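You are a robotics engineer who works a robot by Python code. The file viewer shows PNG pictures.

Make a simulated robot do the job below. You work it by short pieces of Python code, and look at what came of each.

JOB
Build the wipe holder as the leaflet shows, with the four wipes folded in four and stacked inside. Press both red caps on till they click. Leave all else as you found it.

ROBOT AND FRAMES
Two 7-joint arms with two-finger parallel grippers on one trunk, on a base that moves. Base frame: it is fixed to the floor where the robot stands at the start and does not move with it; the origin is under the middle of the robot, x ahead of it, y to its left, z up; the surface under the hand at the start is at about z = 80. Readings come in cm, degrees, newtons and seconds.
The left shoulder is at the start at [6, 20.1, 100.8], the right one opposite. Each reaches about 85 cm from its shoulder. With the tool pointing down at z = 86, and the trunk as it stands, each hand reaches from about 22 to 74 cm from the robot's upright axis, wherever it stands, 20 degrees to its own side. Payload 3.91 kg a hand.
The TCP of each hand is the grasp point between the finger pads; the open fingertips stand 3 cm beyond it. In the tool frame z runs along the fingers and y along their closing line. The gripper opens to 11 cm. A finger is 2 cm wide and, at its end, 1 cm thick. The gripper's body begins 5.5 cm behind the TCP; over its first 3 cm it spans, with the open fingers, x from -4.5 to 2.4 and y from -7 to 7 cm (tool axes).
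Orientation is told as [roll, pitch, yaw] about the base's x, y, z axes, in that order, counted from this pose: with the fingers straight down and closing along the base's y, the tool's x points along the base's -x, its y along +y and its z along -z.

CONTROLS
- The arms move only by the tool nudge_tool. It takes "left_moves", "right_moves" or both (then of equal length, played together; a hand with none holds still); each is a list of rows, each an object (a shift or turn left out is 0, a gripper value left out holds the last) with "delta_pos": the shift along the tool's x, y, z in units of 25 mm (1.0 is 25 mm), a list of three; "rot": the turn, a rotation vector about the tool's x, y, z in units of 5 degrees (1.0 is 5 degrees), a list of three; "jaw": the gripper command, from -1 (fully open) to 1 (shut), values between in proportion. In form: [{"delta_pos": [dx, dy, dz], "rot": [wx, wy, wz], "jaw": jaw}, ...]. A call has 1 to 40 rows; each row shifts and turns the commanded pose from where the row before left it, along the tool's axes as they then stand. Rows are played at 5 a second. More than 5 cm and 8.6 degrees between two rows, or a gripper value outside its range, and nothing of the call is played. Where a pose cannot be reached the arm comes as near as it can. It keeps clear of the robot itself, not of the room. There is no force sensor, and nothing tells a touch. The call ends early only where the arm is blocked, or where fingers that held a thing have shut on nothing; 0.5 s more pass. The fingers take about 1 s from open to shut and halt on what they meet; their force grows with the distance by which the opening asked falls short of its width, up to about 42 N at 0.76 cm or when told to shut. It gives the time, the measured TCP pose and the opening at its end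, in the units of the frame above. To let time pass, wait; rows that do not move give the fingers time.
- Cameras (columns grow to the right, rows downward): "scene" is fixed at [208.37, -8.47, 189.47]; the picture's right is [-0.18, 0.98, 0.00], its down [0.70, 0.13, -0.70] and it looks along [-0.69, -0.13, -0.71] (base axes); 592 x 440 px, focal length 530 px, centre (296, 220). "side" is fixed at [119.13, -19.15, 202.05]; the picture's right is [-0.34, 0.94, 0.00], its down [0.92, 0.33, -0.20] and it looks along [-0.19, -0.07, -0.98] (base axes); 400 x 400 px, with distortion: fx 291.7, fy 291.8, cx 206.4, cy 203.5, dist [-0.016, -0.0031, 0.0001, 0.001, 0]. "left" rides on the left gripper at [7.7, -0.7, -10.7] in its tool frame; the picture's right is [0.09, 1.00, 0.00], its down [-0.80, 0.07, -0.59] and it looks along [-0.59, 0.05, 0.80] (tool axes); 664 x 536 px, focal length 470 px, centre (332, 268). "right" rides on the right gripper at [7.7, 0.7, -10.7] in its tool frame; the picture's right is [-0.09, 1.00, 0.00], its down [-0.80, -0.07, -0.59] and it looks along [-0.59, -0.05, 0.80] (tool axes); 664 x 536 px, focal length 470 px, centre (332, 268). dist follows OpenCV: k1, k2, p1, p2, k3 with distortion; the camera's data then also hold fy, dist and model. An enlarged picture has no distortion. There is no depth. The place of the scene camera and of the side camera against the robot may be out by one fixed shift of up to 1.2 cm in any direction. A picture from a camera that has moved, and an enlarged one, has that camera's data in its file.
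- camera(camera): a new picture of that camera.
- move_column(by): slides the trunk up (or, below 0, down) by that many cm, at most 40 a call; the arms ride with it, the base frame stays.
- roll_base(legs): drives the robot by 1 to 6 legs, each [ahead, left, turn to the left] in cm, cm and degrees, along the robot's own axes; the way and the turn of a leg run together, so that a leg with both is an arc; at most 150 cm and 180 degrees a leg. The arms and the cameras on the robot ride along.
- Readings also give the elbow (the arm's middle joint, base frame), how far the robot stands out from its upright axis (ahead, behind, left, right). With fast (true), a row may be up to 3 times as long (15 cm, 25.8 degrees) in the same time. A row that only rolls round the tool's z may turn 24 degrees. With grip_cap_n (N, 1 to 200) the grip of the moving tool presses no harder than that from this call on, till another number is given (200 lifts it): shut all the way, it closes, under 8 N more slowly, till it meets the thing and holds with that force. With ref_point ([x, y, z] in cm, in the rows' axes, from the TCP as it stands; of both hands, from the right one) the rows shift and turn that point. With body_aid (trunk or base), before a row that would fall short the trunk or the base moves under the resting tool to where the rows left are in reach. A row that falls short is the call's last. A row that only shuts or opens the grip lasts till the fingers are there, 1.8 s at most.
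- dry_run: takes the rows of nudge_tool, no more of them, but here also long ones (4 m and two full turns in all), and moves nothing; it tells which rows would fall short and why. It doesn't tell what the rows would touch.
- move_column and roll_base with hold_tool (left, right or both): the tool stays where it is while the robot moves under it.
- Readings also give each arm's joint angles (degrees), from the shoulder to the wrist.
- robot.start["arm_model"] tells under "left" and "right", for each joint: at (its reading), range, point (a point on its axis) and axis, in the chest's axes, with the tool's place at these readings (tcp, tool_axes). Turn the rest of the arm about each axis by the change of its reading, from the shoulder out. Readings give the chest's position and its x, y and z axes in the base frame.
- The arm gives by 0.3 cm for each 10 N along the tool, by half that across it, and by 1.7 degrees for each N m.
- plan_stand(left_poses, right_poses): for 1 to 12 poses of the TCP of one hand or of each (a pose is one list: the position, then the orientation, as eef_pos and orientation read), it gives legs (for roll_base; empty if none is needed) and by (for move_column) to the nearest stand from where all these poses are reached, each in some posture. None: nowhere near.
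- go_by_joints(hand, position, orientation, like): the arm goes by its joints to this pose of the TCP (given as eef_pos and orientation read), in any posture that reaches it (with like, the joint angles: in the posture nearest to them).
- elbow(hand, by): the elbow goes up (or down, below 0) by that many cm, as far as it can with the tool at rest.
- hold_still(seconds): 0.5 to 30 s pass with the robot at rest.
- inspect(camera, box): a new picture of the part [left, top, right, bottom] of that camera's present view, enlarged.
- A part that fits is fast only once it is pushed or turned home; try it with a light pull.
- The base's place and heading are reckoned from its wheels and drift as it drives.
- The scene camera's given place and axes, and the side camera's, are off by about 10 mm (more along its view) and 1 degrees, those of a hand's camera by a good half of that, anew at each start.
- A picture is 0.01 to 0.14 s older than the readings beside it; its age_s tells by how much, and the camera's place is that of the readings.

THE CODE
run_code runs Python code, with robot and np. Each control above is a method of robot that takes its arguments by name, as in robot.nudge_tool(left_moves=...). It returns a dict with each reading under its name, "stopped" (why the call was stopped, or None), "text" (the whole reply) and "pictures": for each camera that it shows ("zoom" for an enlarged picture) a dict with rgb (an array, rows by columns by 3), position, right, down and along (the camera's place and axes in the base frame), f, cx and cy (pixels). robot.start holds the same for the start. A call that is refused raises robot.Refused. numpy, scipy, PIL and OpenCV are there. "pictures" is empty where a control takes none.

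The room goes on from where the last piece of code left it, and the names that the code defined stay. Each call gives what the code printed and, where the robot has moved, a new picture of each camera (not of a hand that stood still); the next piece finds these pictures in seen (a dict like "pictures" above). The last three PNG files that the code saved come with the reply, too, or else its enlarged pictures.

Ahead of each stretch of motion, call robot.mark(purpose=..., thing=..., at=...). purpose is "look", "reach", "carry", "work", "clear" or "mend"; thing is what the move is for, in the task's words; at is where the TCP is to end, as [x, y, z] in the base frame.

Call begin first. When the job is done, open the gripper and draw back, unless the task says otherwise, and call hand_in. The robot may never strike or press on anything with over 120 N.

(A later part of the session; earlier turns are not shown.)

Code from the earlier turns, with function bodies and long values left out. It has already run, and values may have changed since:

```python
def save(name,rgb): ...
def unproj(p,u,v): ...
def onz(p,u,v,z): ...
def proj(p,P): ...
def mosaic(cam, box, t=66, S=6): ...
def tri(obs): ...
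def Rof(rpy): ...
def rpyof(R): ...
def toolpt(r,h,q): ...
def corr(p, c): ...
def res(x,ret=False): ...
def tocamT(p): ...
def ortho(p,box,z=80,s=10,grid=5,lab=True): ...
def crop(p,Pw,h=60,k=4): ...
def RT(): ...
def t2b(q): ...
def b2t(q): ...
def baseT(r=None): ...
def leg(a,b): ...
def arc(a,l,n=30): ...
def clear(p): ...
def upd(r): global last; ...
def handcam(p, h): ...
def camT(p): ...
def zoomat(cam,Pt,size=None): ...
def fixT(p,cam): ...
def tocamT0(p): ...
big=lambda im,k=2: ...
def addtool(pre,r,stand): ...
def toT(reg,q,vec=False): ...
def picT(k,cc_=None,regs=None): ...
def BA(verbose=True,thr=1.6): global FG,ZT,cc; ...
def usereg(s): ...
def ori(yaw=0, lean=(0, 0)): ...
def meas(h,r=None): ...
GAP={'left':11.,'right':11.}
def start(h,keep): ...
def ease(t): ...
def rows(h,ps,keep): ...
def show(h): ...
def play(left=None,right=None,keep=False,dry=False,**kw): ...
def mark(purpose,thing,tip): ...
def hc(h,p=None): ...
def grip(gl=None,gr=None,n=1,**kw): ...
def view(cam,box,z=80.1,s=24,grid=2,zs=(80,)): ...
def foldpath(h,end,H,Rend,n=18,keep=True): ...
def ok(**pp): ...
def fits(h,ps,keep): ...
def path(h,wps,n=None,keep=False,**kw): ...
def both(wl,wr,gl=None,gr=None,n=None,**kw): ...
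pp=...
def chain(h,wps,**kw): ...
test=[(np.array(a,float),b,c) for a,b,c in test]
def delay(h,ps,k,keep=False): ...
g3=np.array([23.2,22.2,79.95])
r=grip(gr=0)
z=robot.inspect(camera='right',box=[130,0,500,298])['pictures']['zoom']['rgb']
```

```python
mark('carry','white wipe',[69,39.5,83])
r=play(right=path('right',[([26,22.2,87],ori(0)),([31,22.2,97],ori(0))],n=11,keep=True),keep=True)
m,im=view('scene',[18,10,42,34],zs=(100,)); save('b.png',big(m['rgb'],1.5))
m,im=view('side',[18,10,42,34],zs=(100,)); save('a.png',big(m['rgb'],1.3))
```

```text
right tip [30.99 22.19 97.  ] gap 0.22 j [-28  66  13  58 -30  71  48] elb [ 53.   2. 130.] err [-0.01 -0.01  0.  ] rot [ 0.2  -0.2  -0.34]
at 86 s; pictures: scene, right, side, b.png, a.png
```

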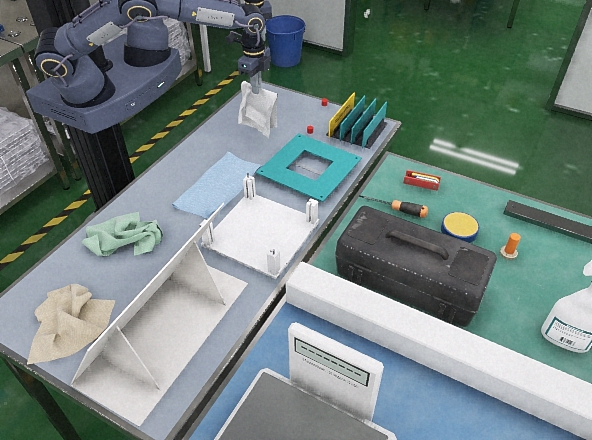

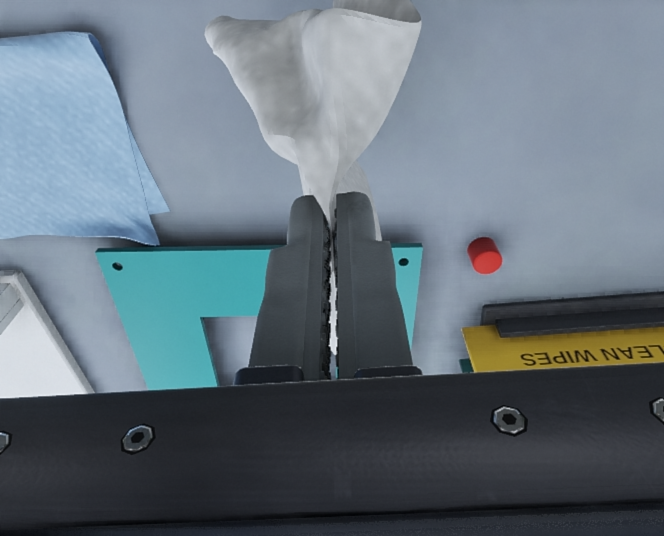

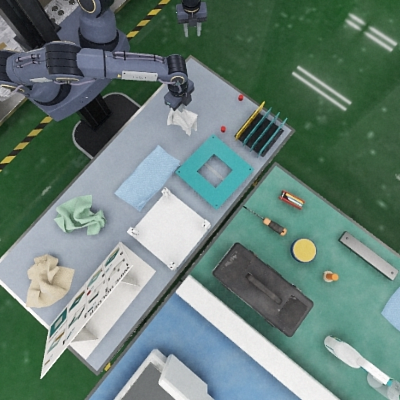

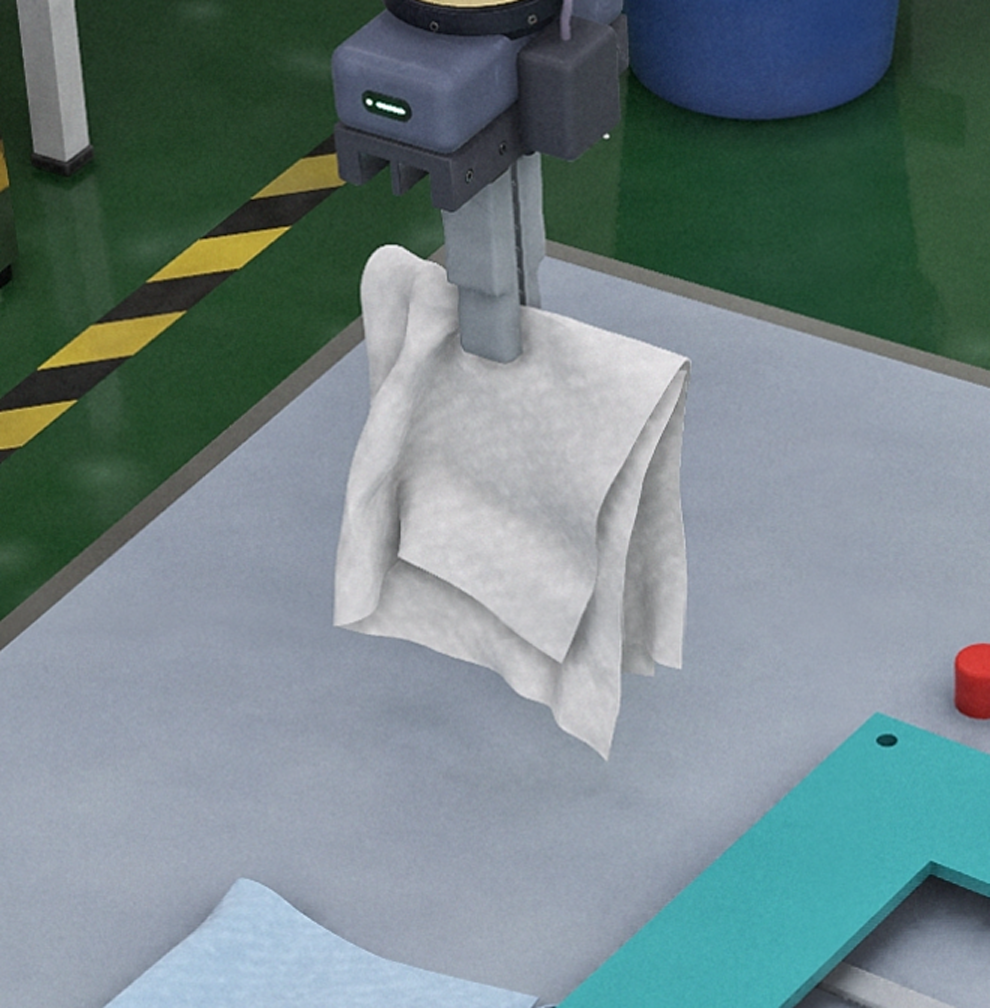

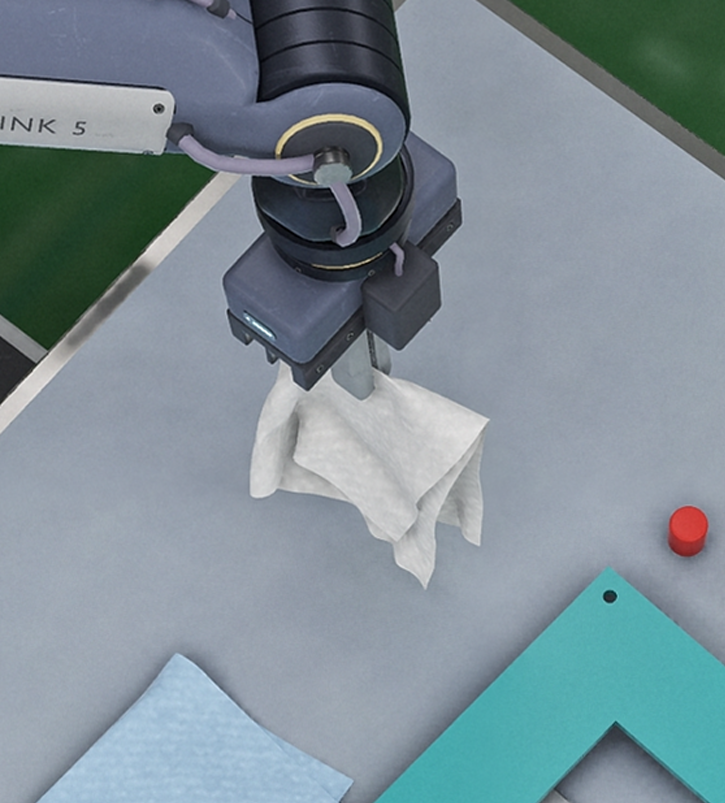

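```python
mc,_=view('scene',[18,10,42,34],zs=(100,)); msd=m
for nm,c,s in [('top',(563,662),(405,542)),('second',(608,760),(427,588)),('back',(681,668),(480,545)),('spine far',(688,360),(488,420)),('fold corner',(336,625),(255,495)),('kink',(400,556),(295,460))]:
    print(nm,tri([(mc,c[0]/1.5,c[1]/1.5),(msd,s[0]/1.3,s[1]/1.3)]))
# holder plate corners from the first mosaics
SS=picT('S0'); CC=picT('C0')
for nm,s,c in [('FR',(570,841),(784,681)),('BR',(783,1018),(1079,808)),('BL',(950,812),(1246,580))]:
    print(nm,tri([(SS,s[0]/.75,s[1]/.75),(CC,c[0]/.65,c[1]/.65)]))
```

```text
top (array([32.93, 25.5 , 85.85]), np.float64(0.20134359206974758))
second (array([32.99, 27.06, 82.1 ]), np.float64(0.03707438070355877))
back (array([30.12, 28.61, 84.92]), np.float64(0.06289000151065248))
spine far (array([29.  , 28.66, 97.22]), np.float64(0.04005443538005923))
fold corner (array([36.26, 17.91, 86.95]), np.float64(0.1421851894914198))
kink (array([33.97, 19.22, 89.  ]), np.float64(0.031823817921950805))
FR (array([81.04, 33.79, 80.4 ]), np.float64(0.7241851658764197))
BR (array([81.14, 58.62, 81.24]), np.float64(0.04732370410868176))
BL (array([57.5 , 58.67, 81.55]), np.float64(0.011810261626682122))
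at 86 s; pictures: 333_zoom.png, 334_zoom.png, 335_zoom.png
```

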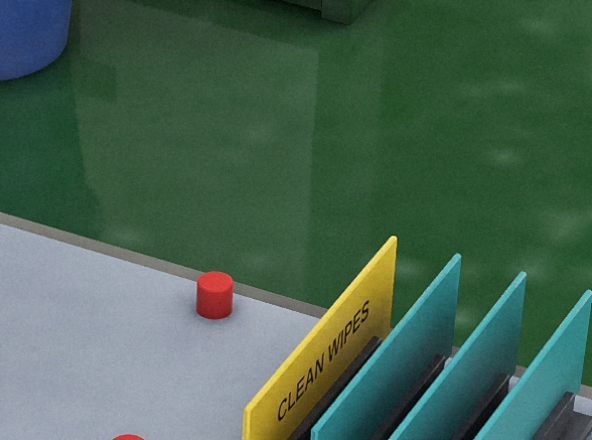

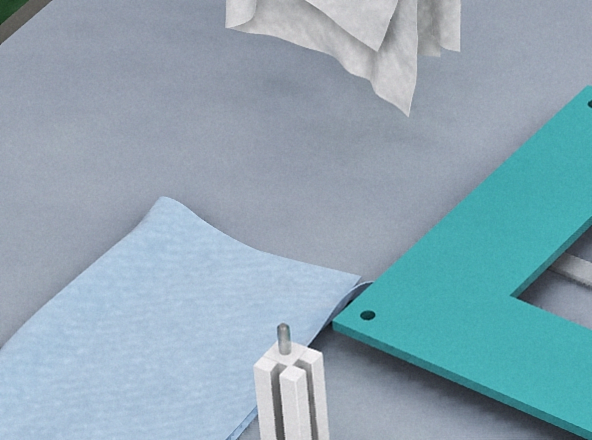

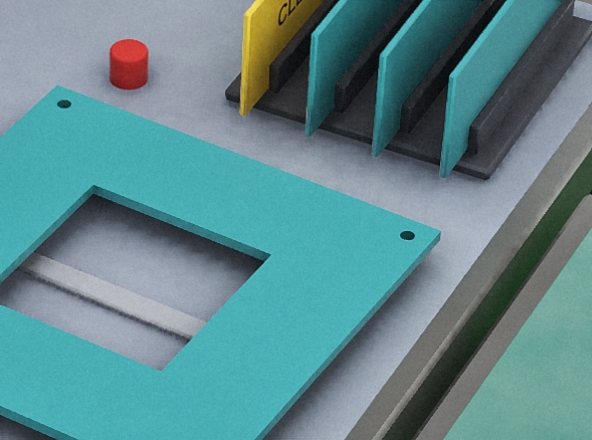

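```python
def view(cam,box,z=80.1,s=24,grid=2,zs=(80,)):
    base=fixT(robot.start['pictures'][cam],cam)
    c=np.array([[a,b,zz] for a in(box[0],box[2]) for b in(box[1],box[3]) for zz in (z,)+tuple(zs)]); uv=proj(base,c)
    H,W=base['rgb'].shape[:2]
    bb=[int(max(0,uv[:,0].min()-2)),int(max(0,uv[:,1].min()-2)),int(min(W,uv[:,0].max()+2)),int(min(H,uv[:,1].max()+2))]
    m=fixT(mosaic(cam,bb,t=66 if cam=='side' else 98),cam)
    return m,ortho(m,box,z,s,grid)
pp=path('right',[([43,27,104],ori(30,(0,-10))),([62,43,105.5],ori(80,(0,-35))),([69.2,51.5,99],ori(90,(0,-42)))],n=24)
if ok(right=pp):
    r=play(right=pp)
    mc,_=view('scene',[56,33,82,60],zs=(100,)); save('b.png',big(mc['rgb'],1.2))
    msd,im=view('side',[54,32,84,62],z=81.1,zs=(100,)); save('a.png',im)
```

```text
right tip [69.09 51.69 98.68] gap 0.22 j [ 13  68  27  37 -53  38 -79] elb [ 73.   5. 122.] err [-0.11  0.19 -0.32] rot [-0.3   0.3  -0.04]
at 92 s; pictures: scene, right, side, b.png, a.png
```

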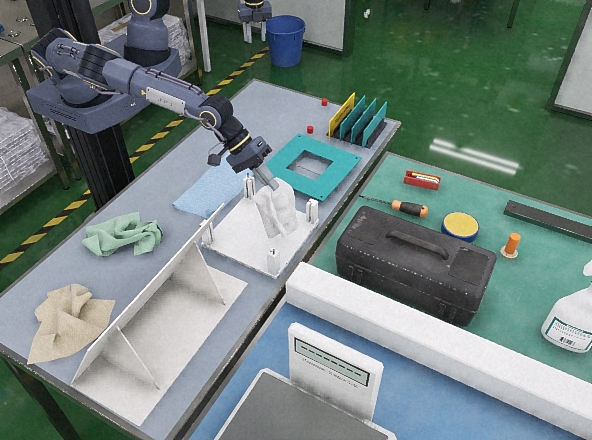

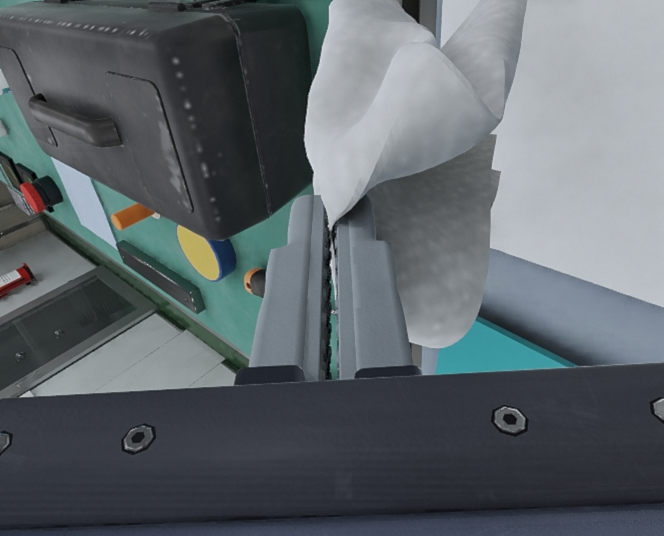

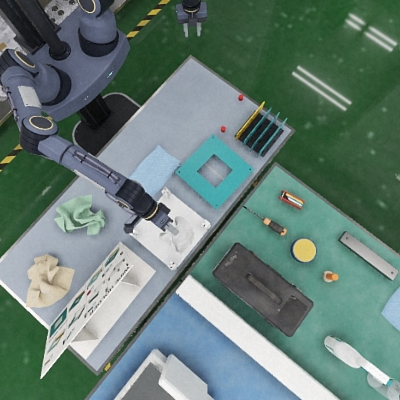

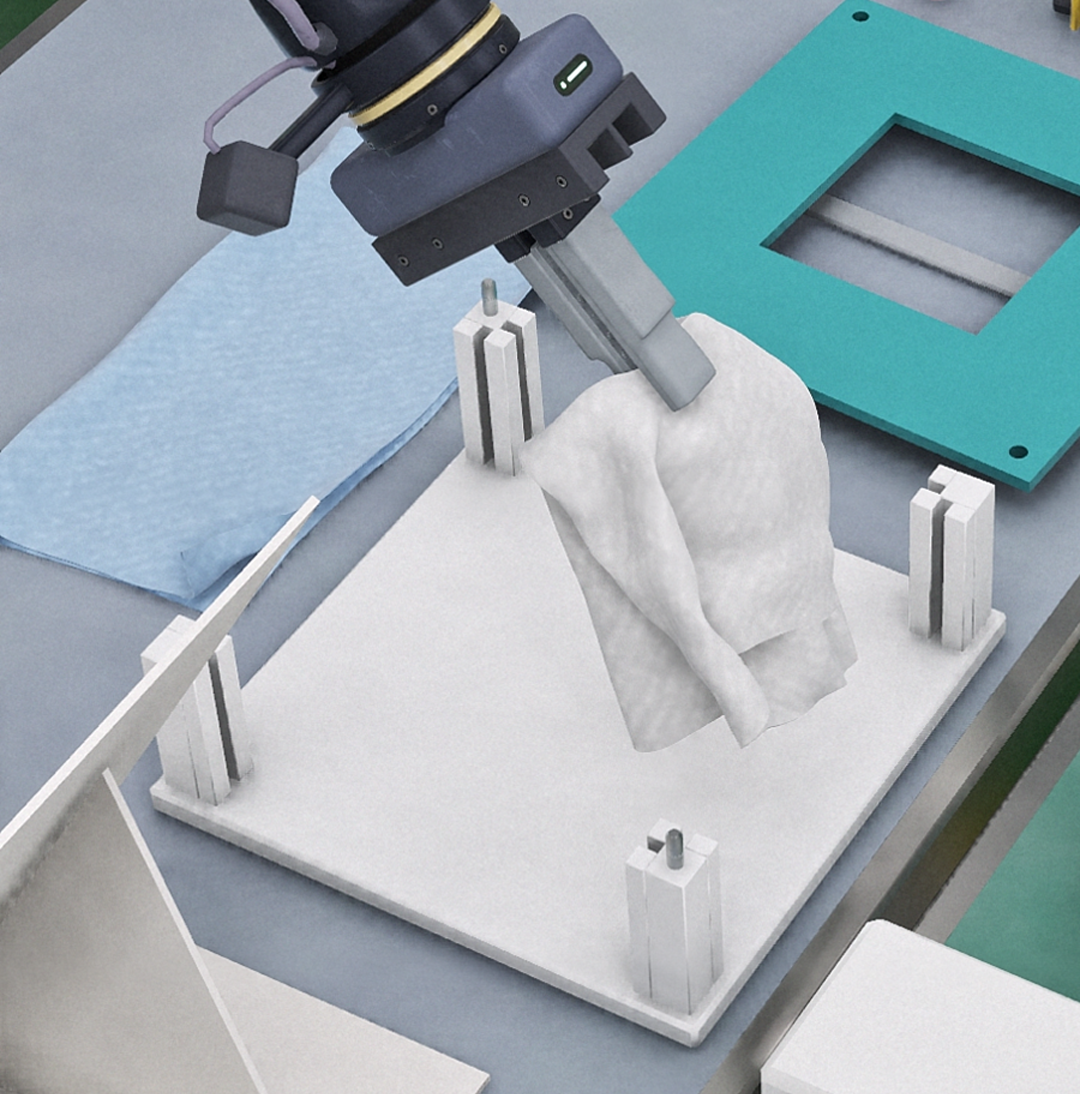

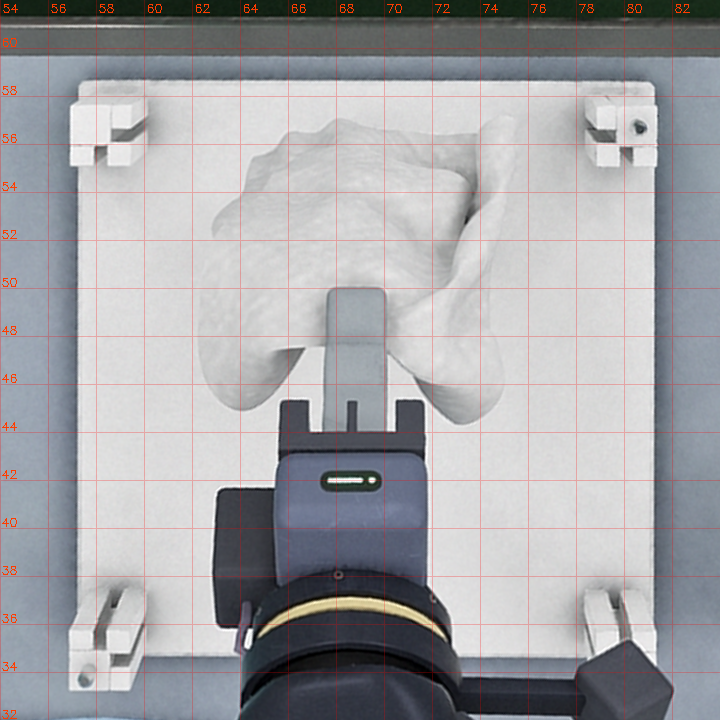

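```python
pp=path('right',[([69.3,49.3,94.8],None),([69.3,44.5,90],None),([69.3,41.3,86],None),([69.3,40.2,83.2],None)],n=15)
if ok(right=pp):
    r=play(right=pp)
    mc,_=view('scene',[56,33,82,60],zs=(90,)); save('b.png',big(mc['rgb'],1.2))
    msd,im=view('side',[54,32,84,62],z=81.1,zs=(90,)); save('a.png',im)
```

```text
right tip [69.29 40.21 83.21] gap 0.22 j [ -3  67 -28  75 -63 -10 -29] elb [ 65.   6. 126.] err [-0.01  0.01  0.01] rot [0.1 0.  0.4]
at 95 s; pictures: scene, right, side, b.png, a.png
```

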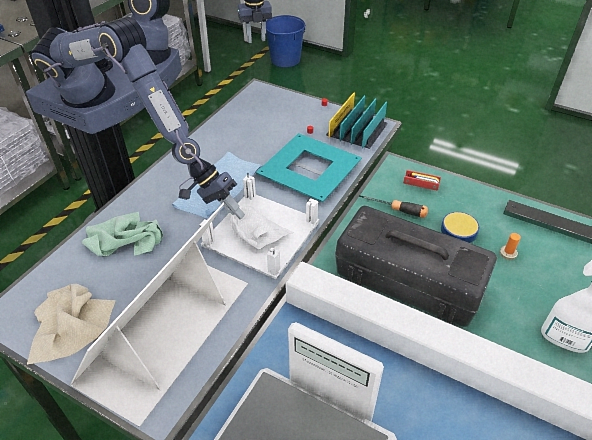

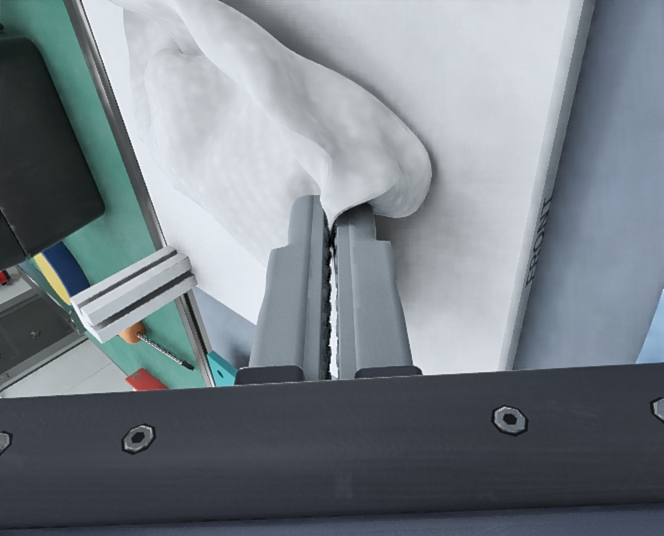

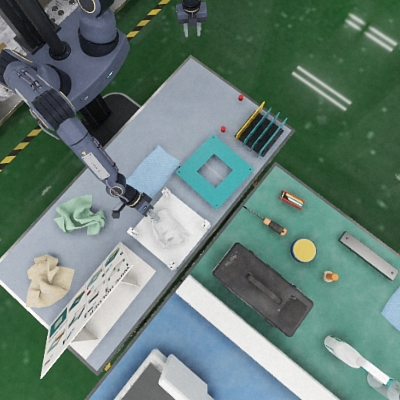

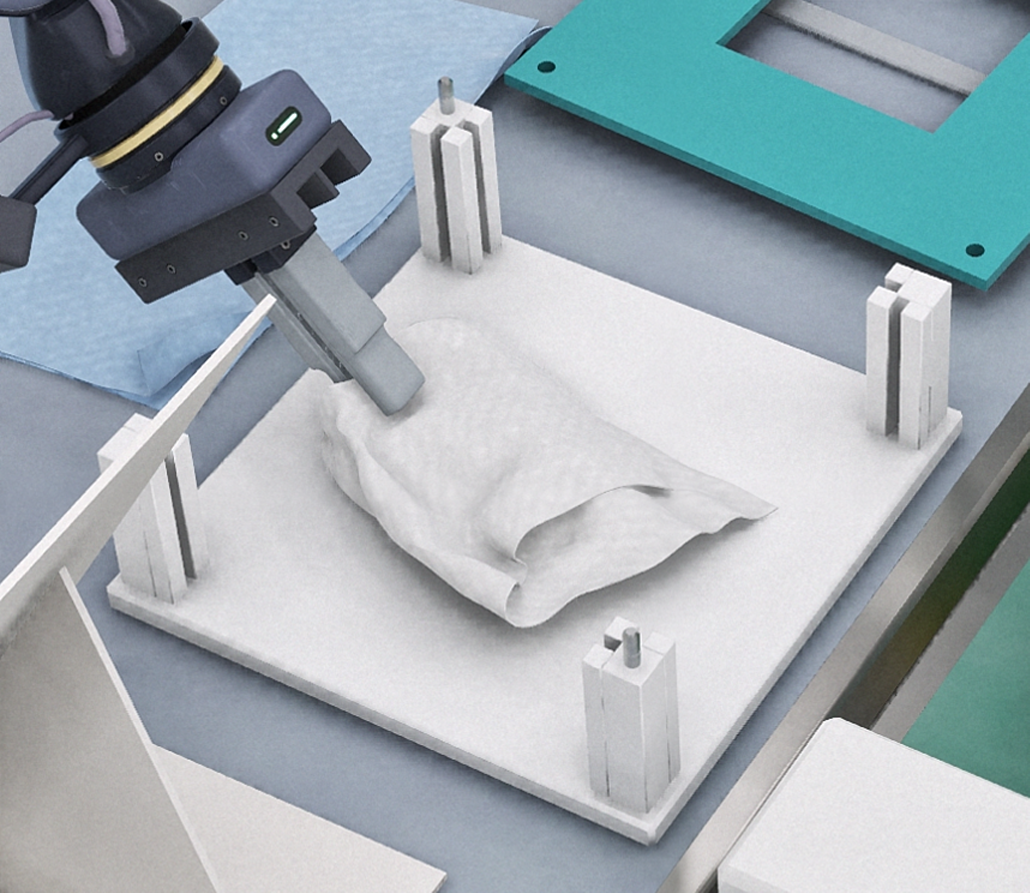

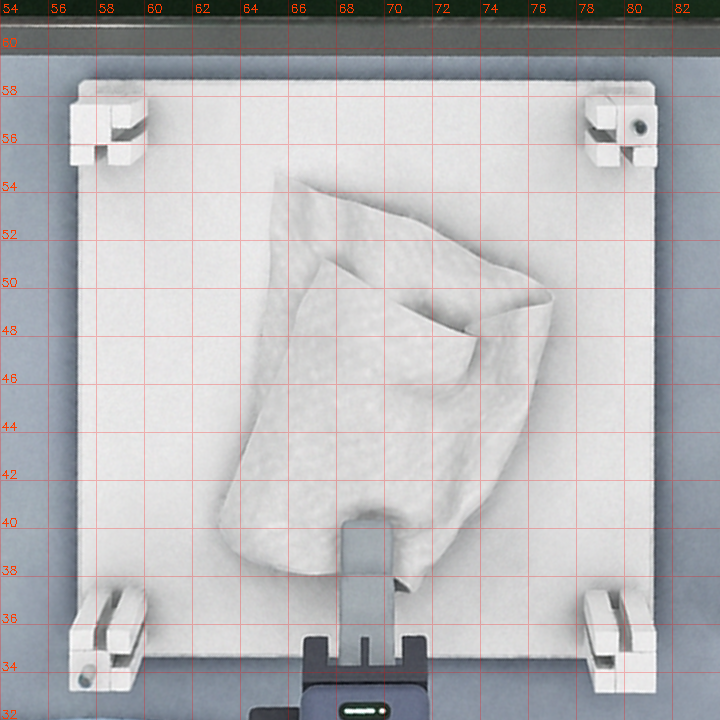

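```python
mark('mend','white wipe',[69.3,40.2,83])
l=leg(baseT(),(48,-14,90.46)); print(l)
r=upd(robot.roll_base(legs=[l],hold_tool='right')); print(baseT(),r['chest position']); show('right')
pp=path('right',[([69.3,42.3,88],ori(92,(0,-20))),([69.3,46,92.5],ori(95,(0,0)))],n=11)
if ok(right=pp):
    r=play(right=pp)
    mc,_=view('scene',[56,33,82,60],zs=(94,)); save('b.png',big(mc['rgb'],1.2))
```

```text
[17.093538636437483, -6.3610477172697895, -0.000886265116136542]
[ 48.2  -14.4   90.26] [72.28, -87.99, 112.8]
right tip [69.4  39.98 83.3 ] gap 0.22 j [-31  71 -49 116 -22 -39 -49] elb [ 57.  19. 129.] err [ 0.1  -0.22  0.1 ] rot [ 0.1 -0.1  0.4]
right tip [69.34 46.05 92.41] gap 0.22 j [  6  55  12  67 -34  63 -77] elb [ 78.  19. 130.] err [ 0.04  0.05 -0.09] rot [ 0.21 -0.08 -0.14]
at 102 s; pictures: scene, right, left, side, b.png
```

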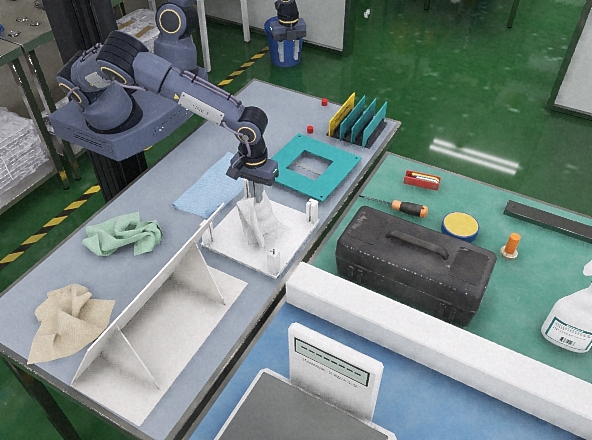

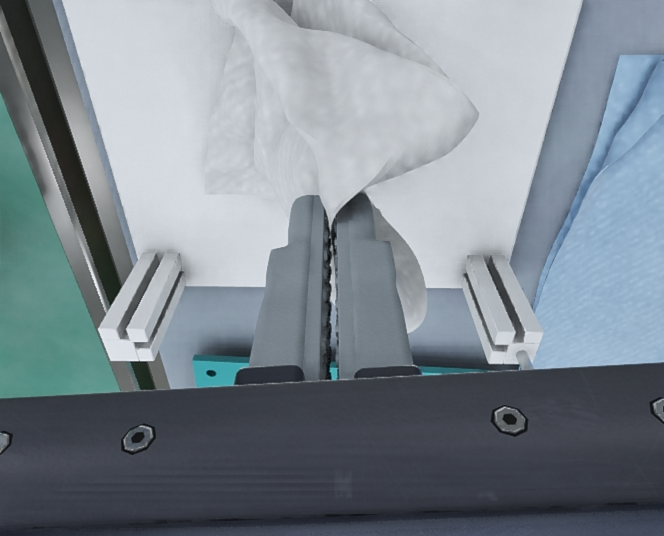

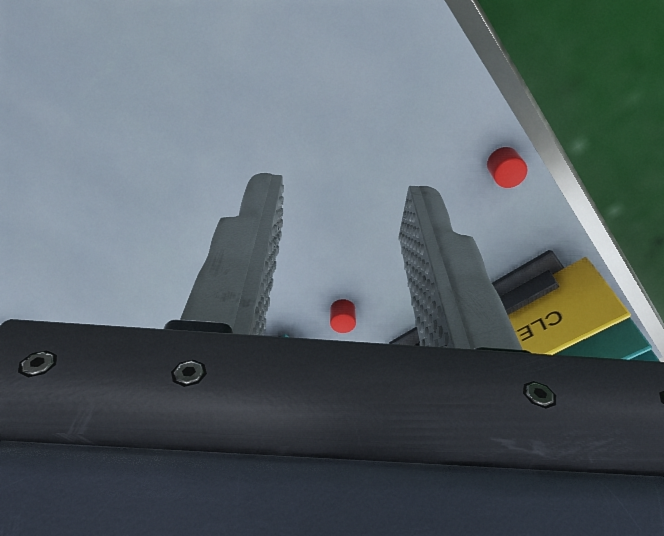

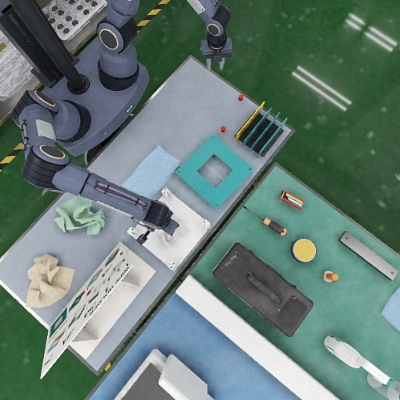

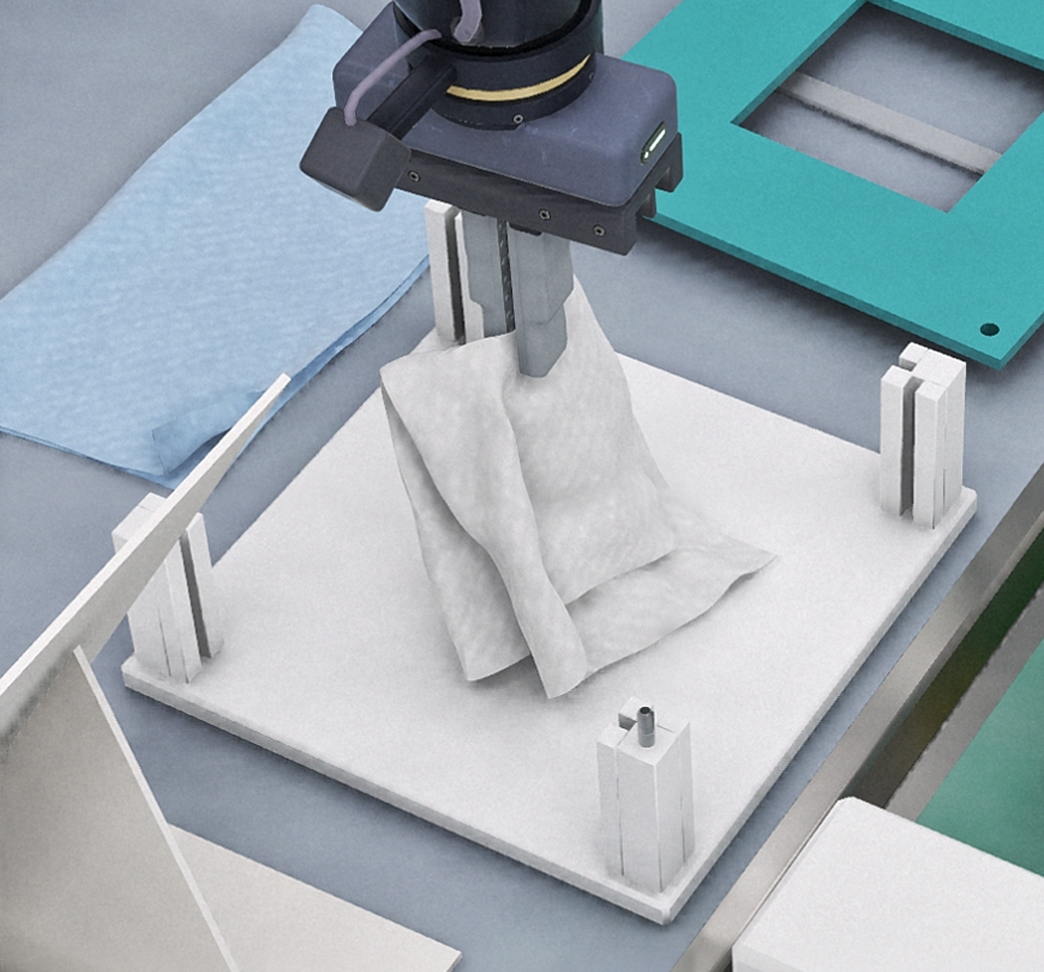

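```python
mark('carry','white wipe',[69.3,40.8,82])
pp=path('right',[([69.3,43.2,88.5],ori(95,(0,6))),([69.3,41.4,85],ori(95,(0,10))),([69.3,40.8,82.2],ori(95,(0,8)))],n=12)
if ok(right=pp):
    r=play(right=pp)
    mc,_=view('scene',[56,33,82,60],zs=(90,)); save('b.png',big(mc['rgb'],1.2))
```

```text
right tip [69.37 40.69 82.28] gap 0.22 j [  9  63   9  72 -34  58 -76] elb [ 78.  21. 126.] err [ 0.07 -0.11  0.08] rot [-0.26  0.28 -0.09]
at 105 s; pictures: scene, right, side, b.png
```

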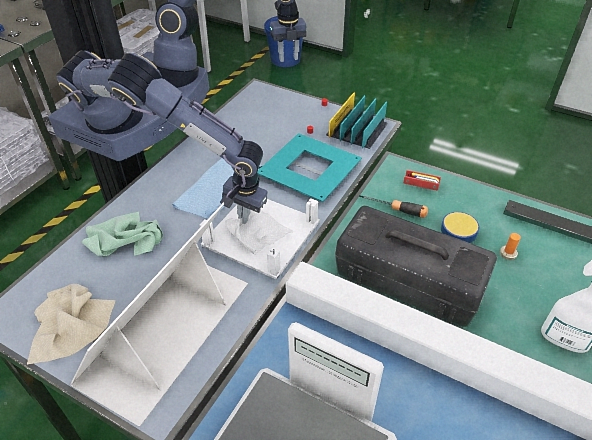

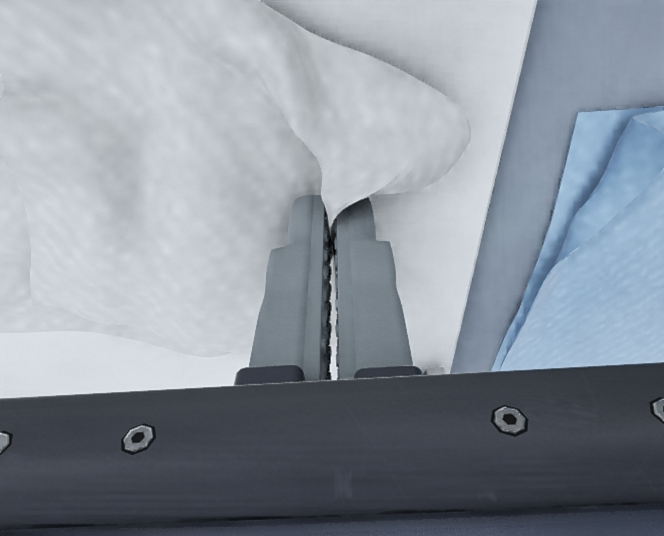

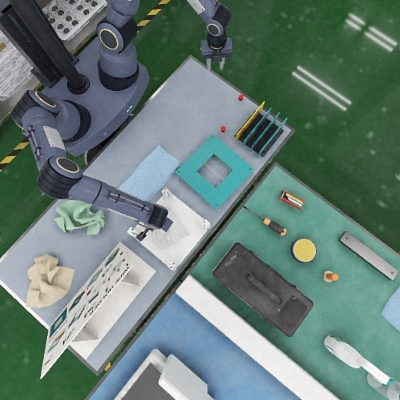

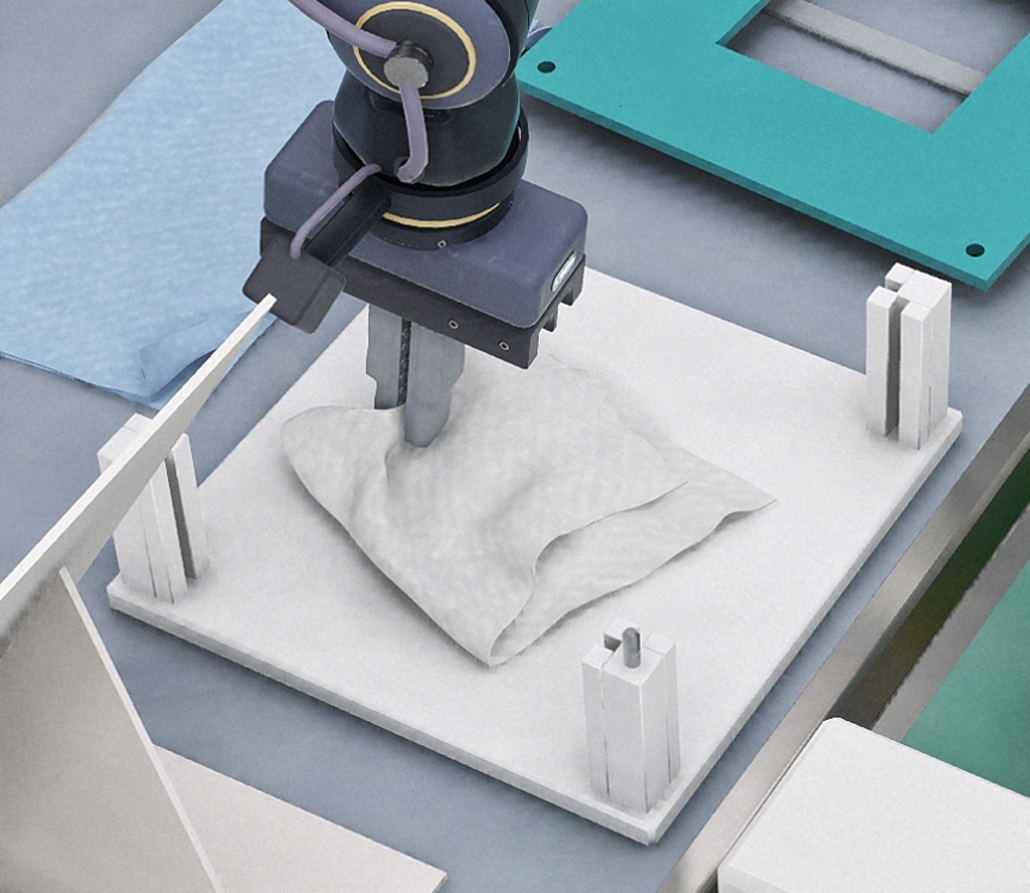

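```python
for nm,c,z in [('fold corner',(283,430),82.3),('far right',(492,665),81.4),('far left',(776,500),81.3),('top corner',(687,483),81.6)]:
    print(nm,onz(mc,c[0]/1.2,c[1]/1.2,z))
msd,im=view('side',[54,32,84,62],z=81.5,zs=(90,)); save('a.png',im)
print(onz(hc('right'),470,130,82.3))
```

```text
fold corner [71.88 36.58 82.3 ]
far right [77.48 49.64 81.4 ]
far left [65.08 54.64 81.3 ]
top corner [66.2  51.35 81.6 ]
[72.11 36.62 82.3 ]
at 105 s; pictures: a.png
```

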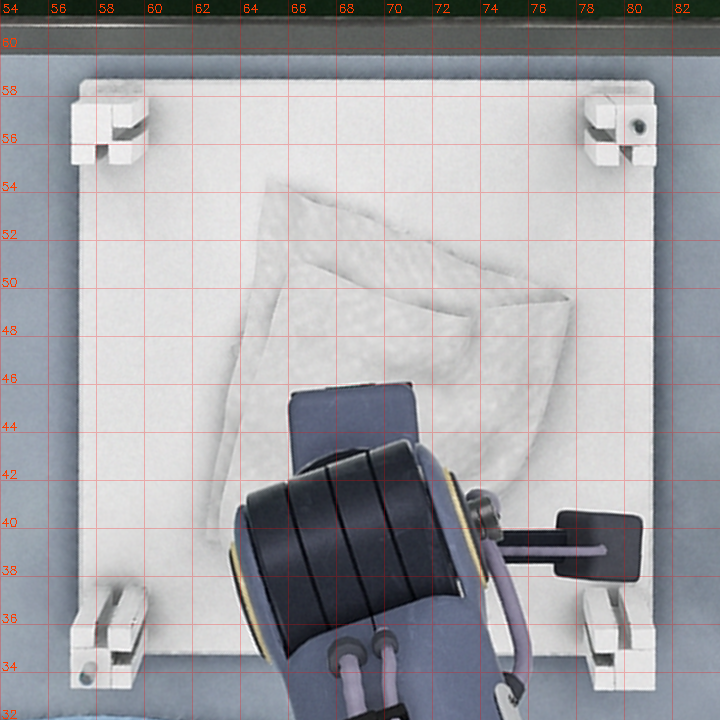

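```python
pp=path('right',[([70.2,42.2,82.4],ori(109,(0,2)))],n=6)
r=play(right=pp)
mark('clear','white wipe',[68,37,93])
r=grip(gr=3.2)
r=play(right=path('right',[([70.2,41.6,86.5],ori(105)),([66,33,94],ori(70)),([58,24.5,91],ori(20)),([58,24.4,86],ori(0))],gaps=[(0.3,3.2),(0.9,7)],n=22))
mc,_=view('scene',[56,33,82,60],zs=(90,)); save('b.png',big(mc['rgb'],1.2))
msd,im=view('side',[38,12,84,62],z=80.8,zs=(85,),s=22); save('a.png',im)
```

```text
right tip [70.09 42.26 82.33] gap 0.22 j [ 11  62  11  75 -40  52 -87] elb [ 79.  21. 126.] err [-0.11  0.06 -0.07] rot [-0.12 -0.31  0.17]
right tip [70.12 42.26 82.36] gap 3.22 j [ 11  62  11  74 -40  52 -87] elb [ 79.  21. 126.] err [-0.08  0.06 -0.04] rot [-0.08 -0.4   0.27]
right tip [57.97 24.39 85.94] gap 7.02 j [-28  48 -16 116 -19  23  35] elb [ 65.  14. 138.] err [-0.03 -0.01 -0.06] rot [ 0.2   0.1  -0.04]
at 112 s; pictures: scene, right, side, b.png, a.png
```

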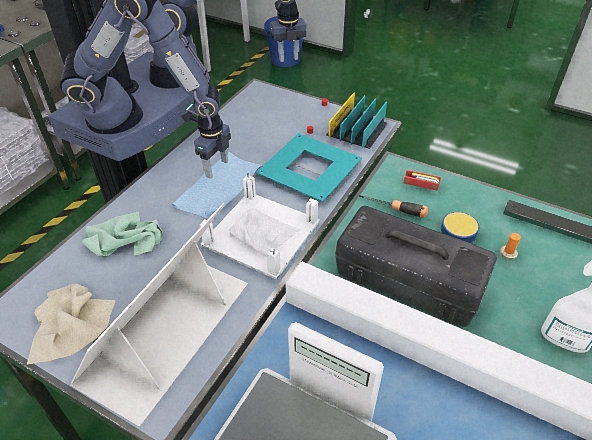

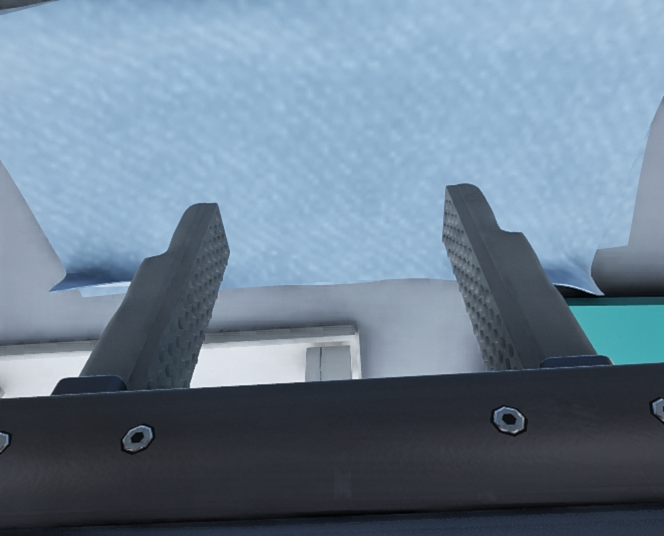

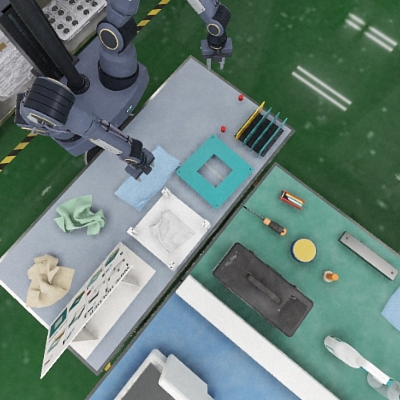

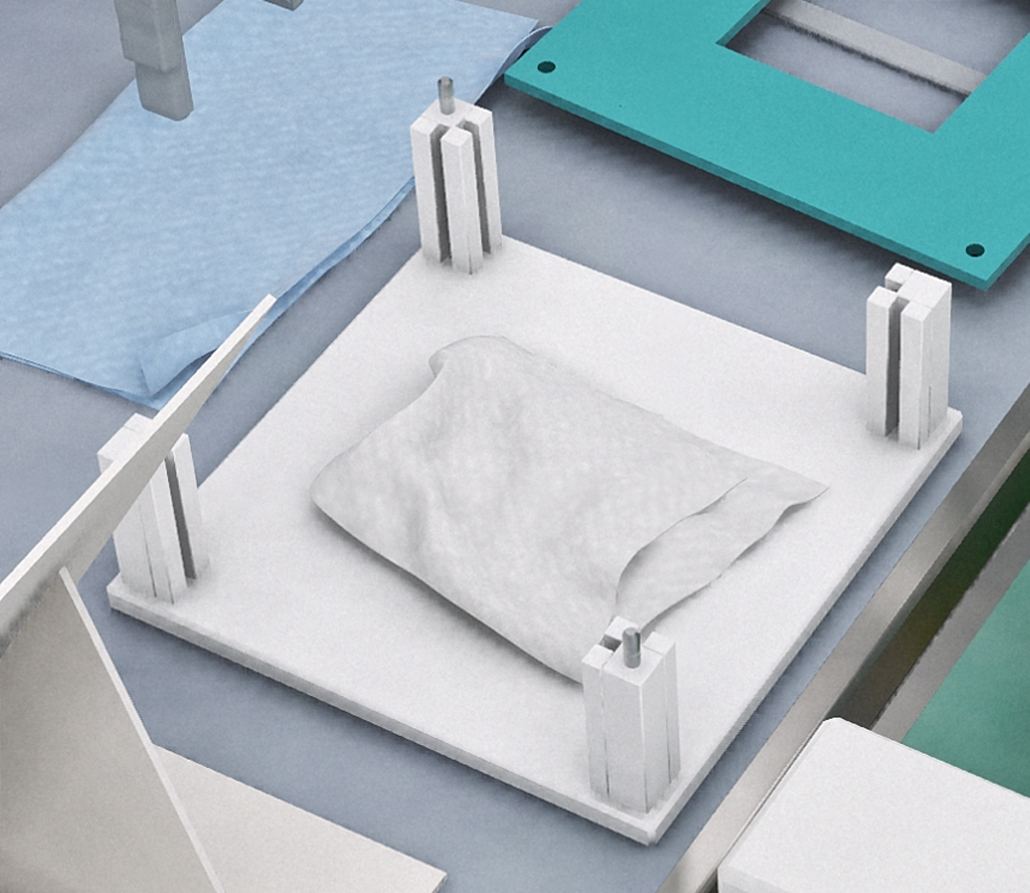

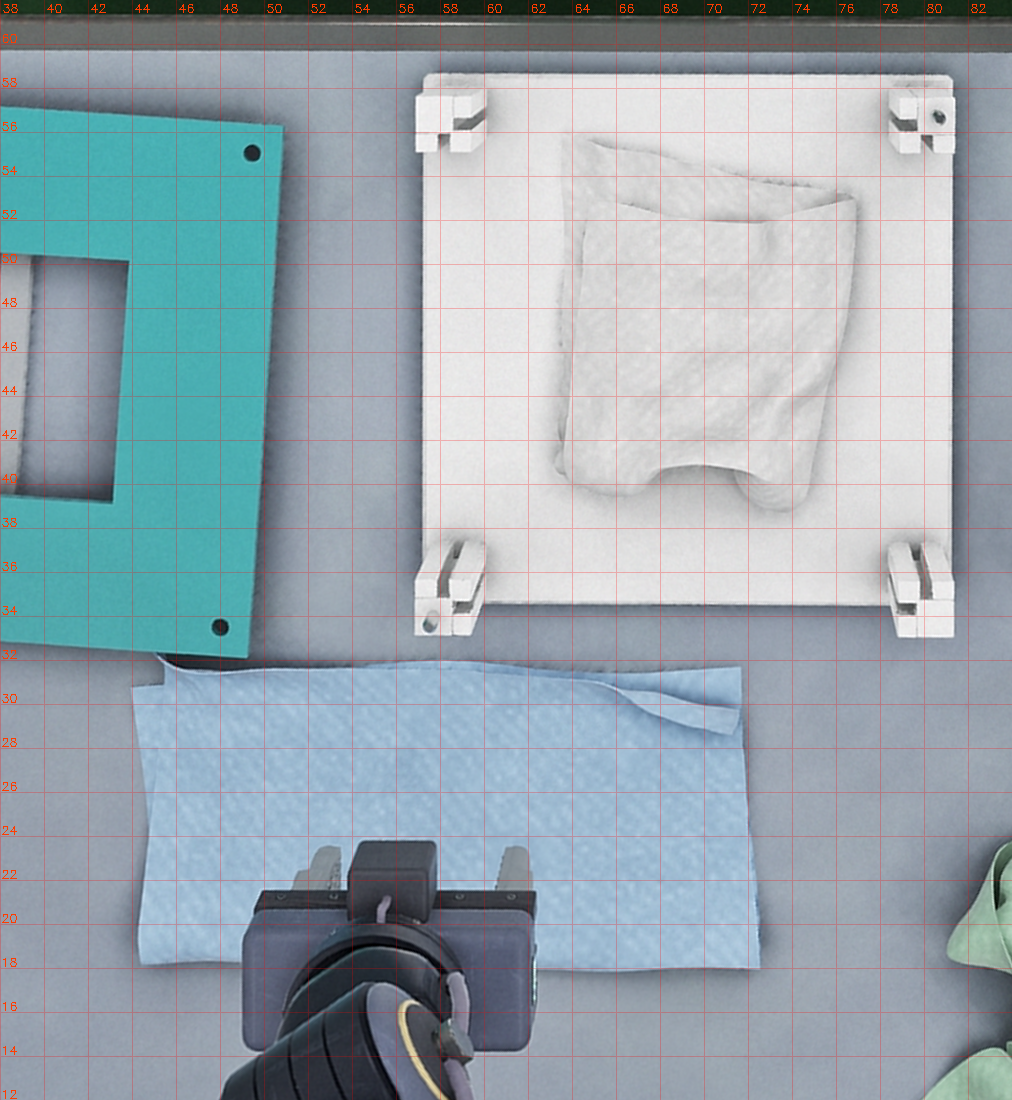

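```python
print(onz(hc('right'),628,247,80.1),onz(hc('right'),65,276,80.1))
g3=np.array([58.2,24.9,79.8])
mark('reach','blue wipe',g3)
r=play(right=path('right',[(g3+[0,0,2],ori(0)),(g3,ori(0))],gaps=[(0.5,5.6)],n=7))
r=grip(gr=0)
msd,im=view('side',[38,12,78,36],z=80.3,zs=(85,),s=22); save('a.png',im)
mc,_=view('scene',[42,15,74,34],zs=(86,)); save('b.png',big(mc['rgb'],1.3))
```

```text
[44.05 30.61 80.1 ] [72.05 30.09 80.1 ]
right tip [58.15 24.92 80.11] gap 5.52 j [-25  58 -17 113 -20  16  35] elb [ 63.  18. 134.] err [-0.05  0.02  0.31] rot [ 0.   -0.1   0.06]
right tip [58.17 24.99 80.11] gap 0.24 j [-25  58 -17 113 -19  16  35] elb [ 63.  18. 134.] err [-0.03  0.09  0.31] rot [ 0.2  -0.   -0.04]
at 116 s; pictures: scene, right, side, a.png, b.png
```

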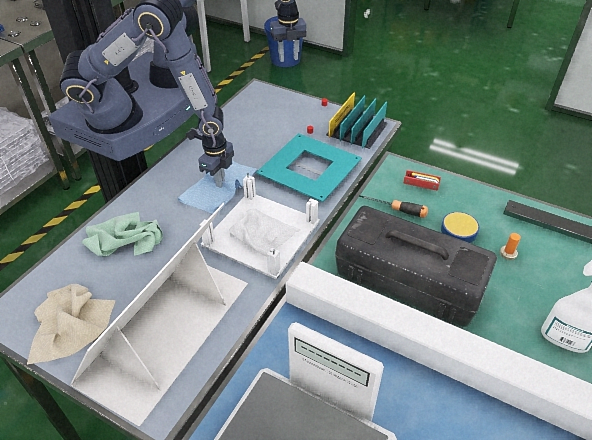

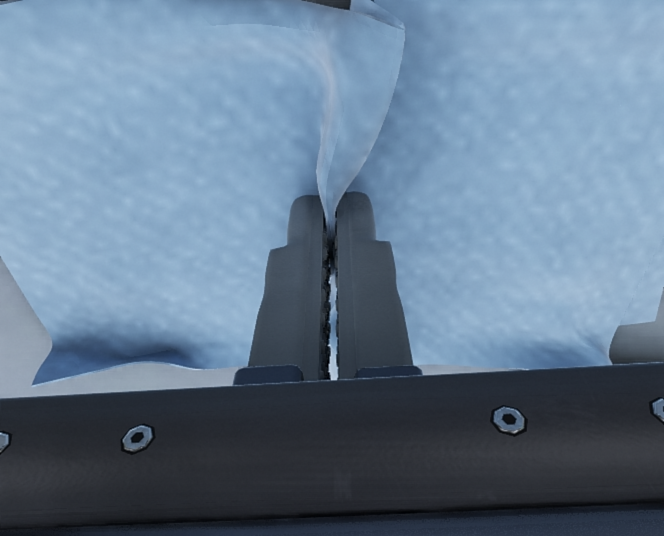

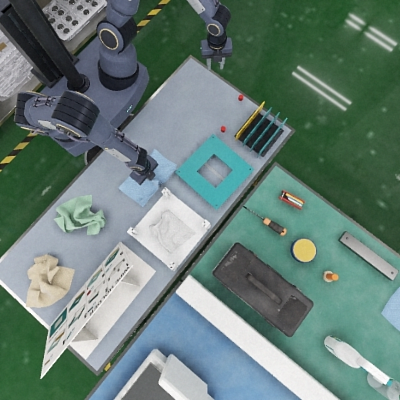

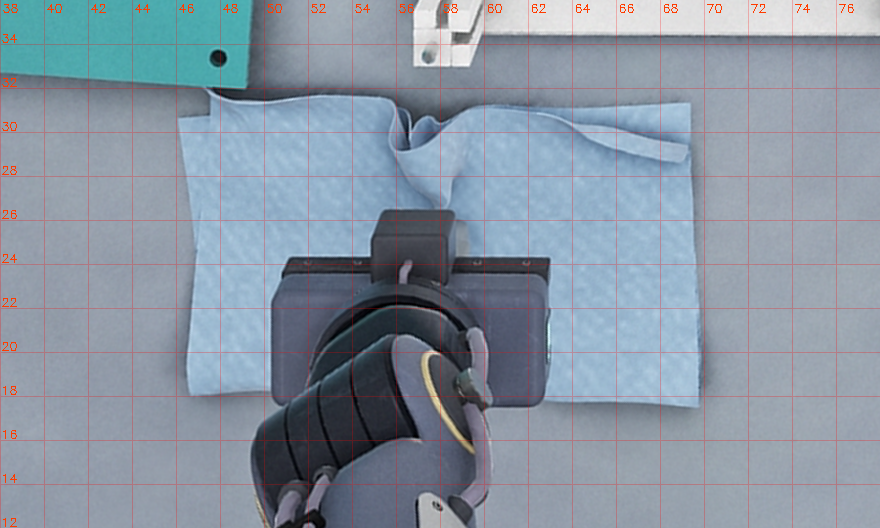

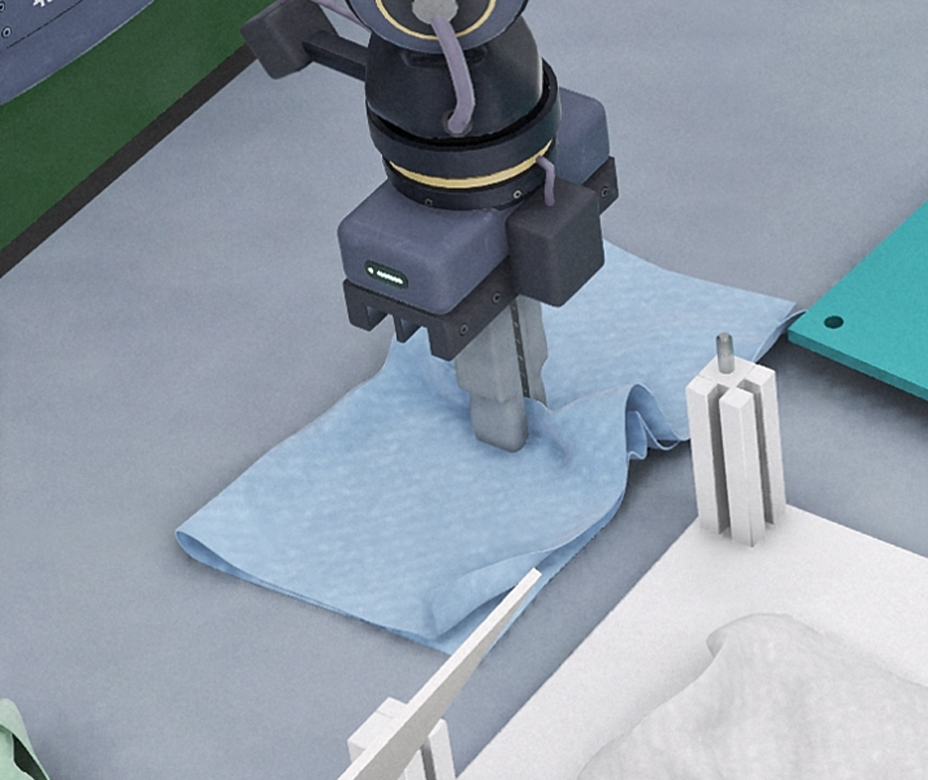

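```python
mark('carry','blue wipe',[69.3,41.5,83])
r=play(right=path('right',[([58.2,24.2,86],ori(0)),([58.6,24.2,96],ori(5))],n=11,keep=True),keep=True)
mc,_=view('scene',[48,14,70,34],zs=(100,)); save('b.png',big(mc['rgb'],1.4))
msd,im=view('side',[48,14,70,34],zs=(100,)); save('a.png',big(msd['rgb'],1.3))
```

```text
right tip [58.58 24.29 96.01] gap 0.24 j [-29  31 -12 116 -20  42  30] elb [ 70.   7. 143.] err [-0.02  0.09  0.01] rot [ 0.01 -0.1  -0.14]
at 120 s; pictures: scene, right, side, b.png, a.png
```

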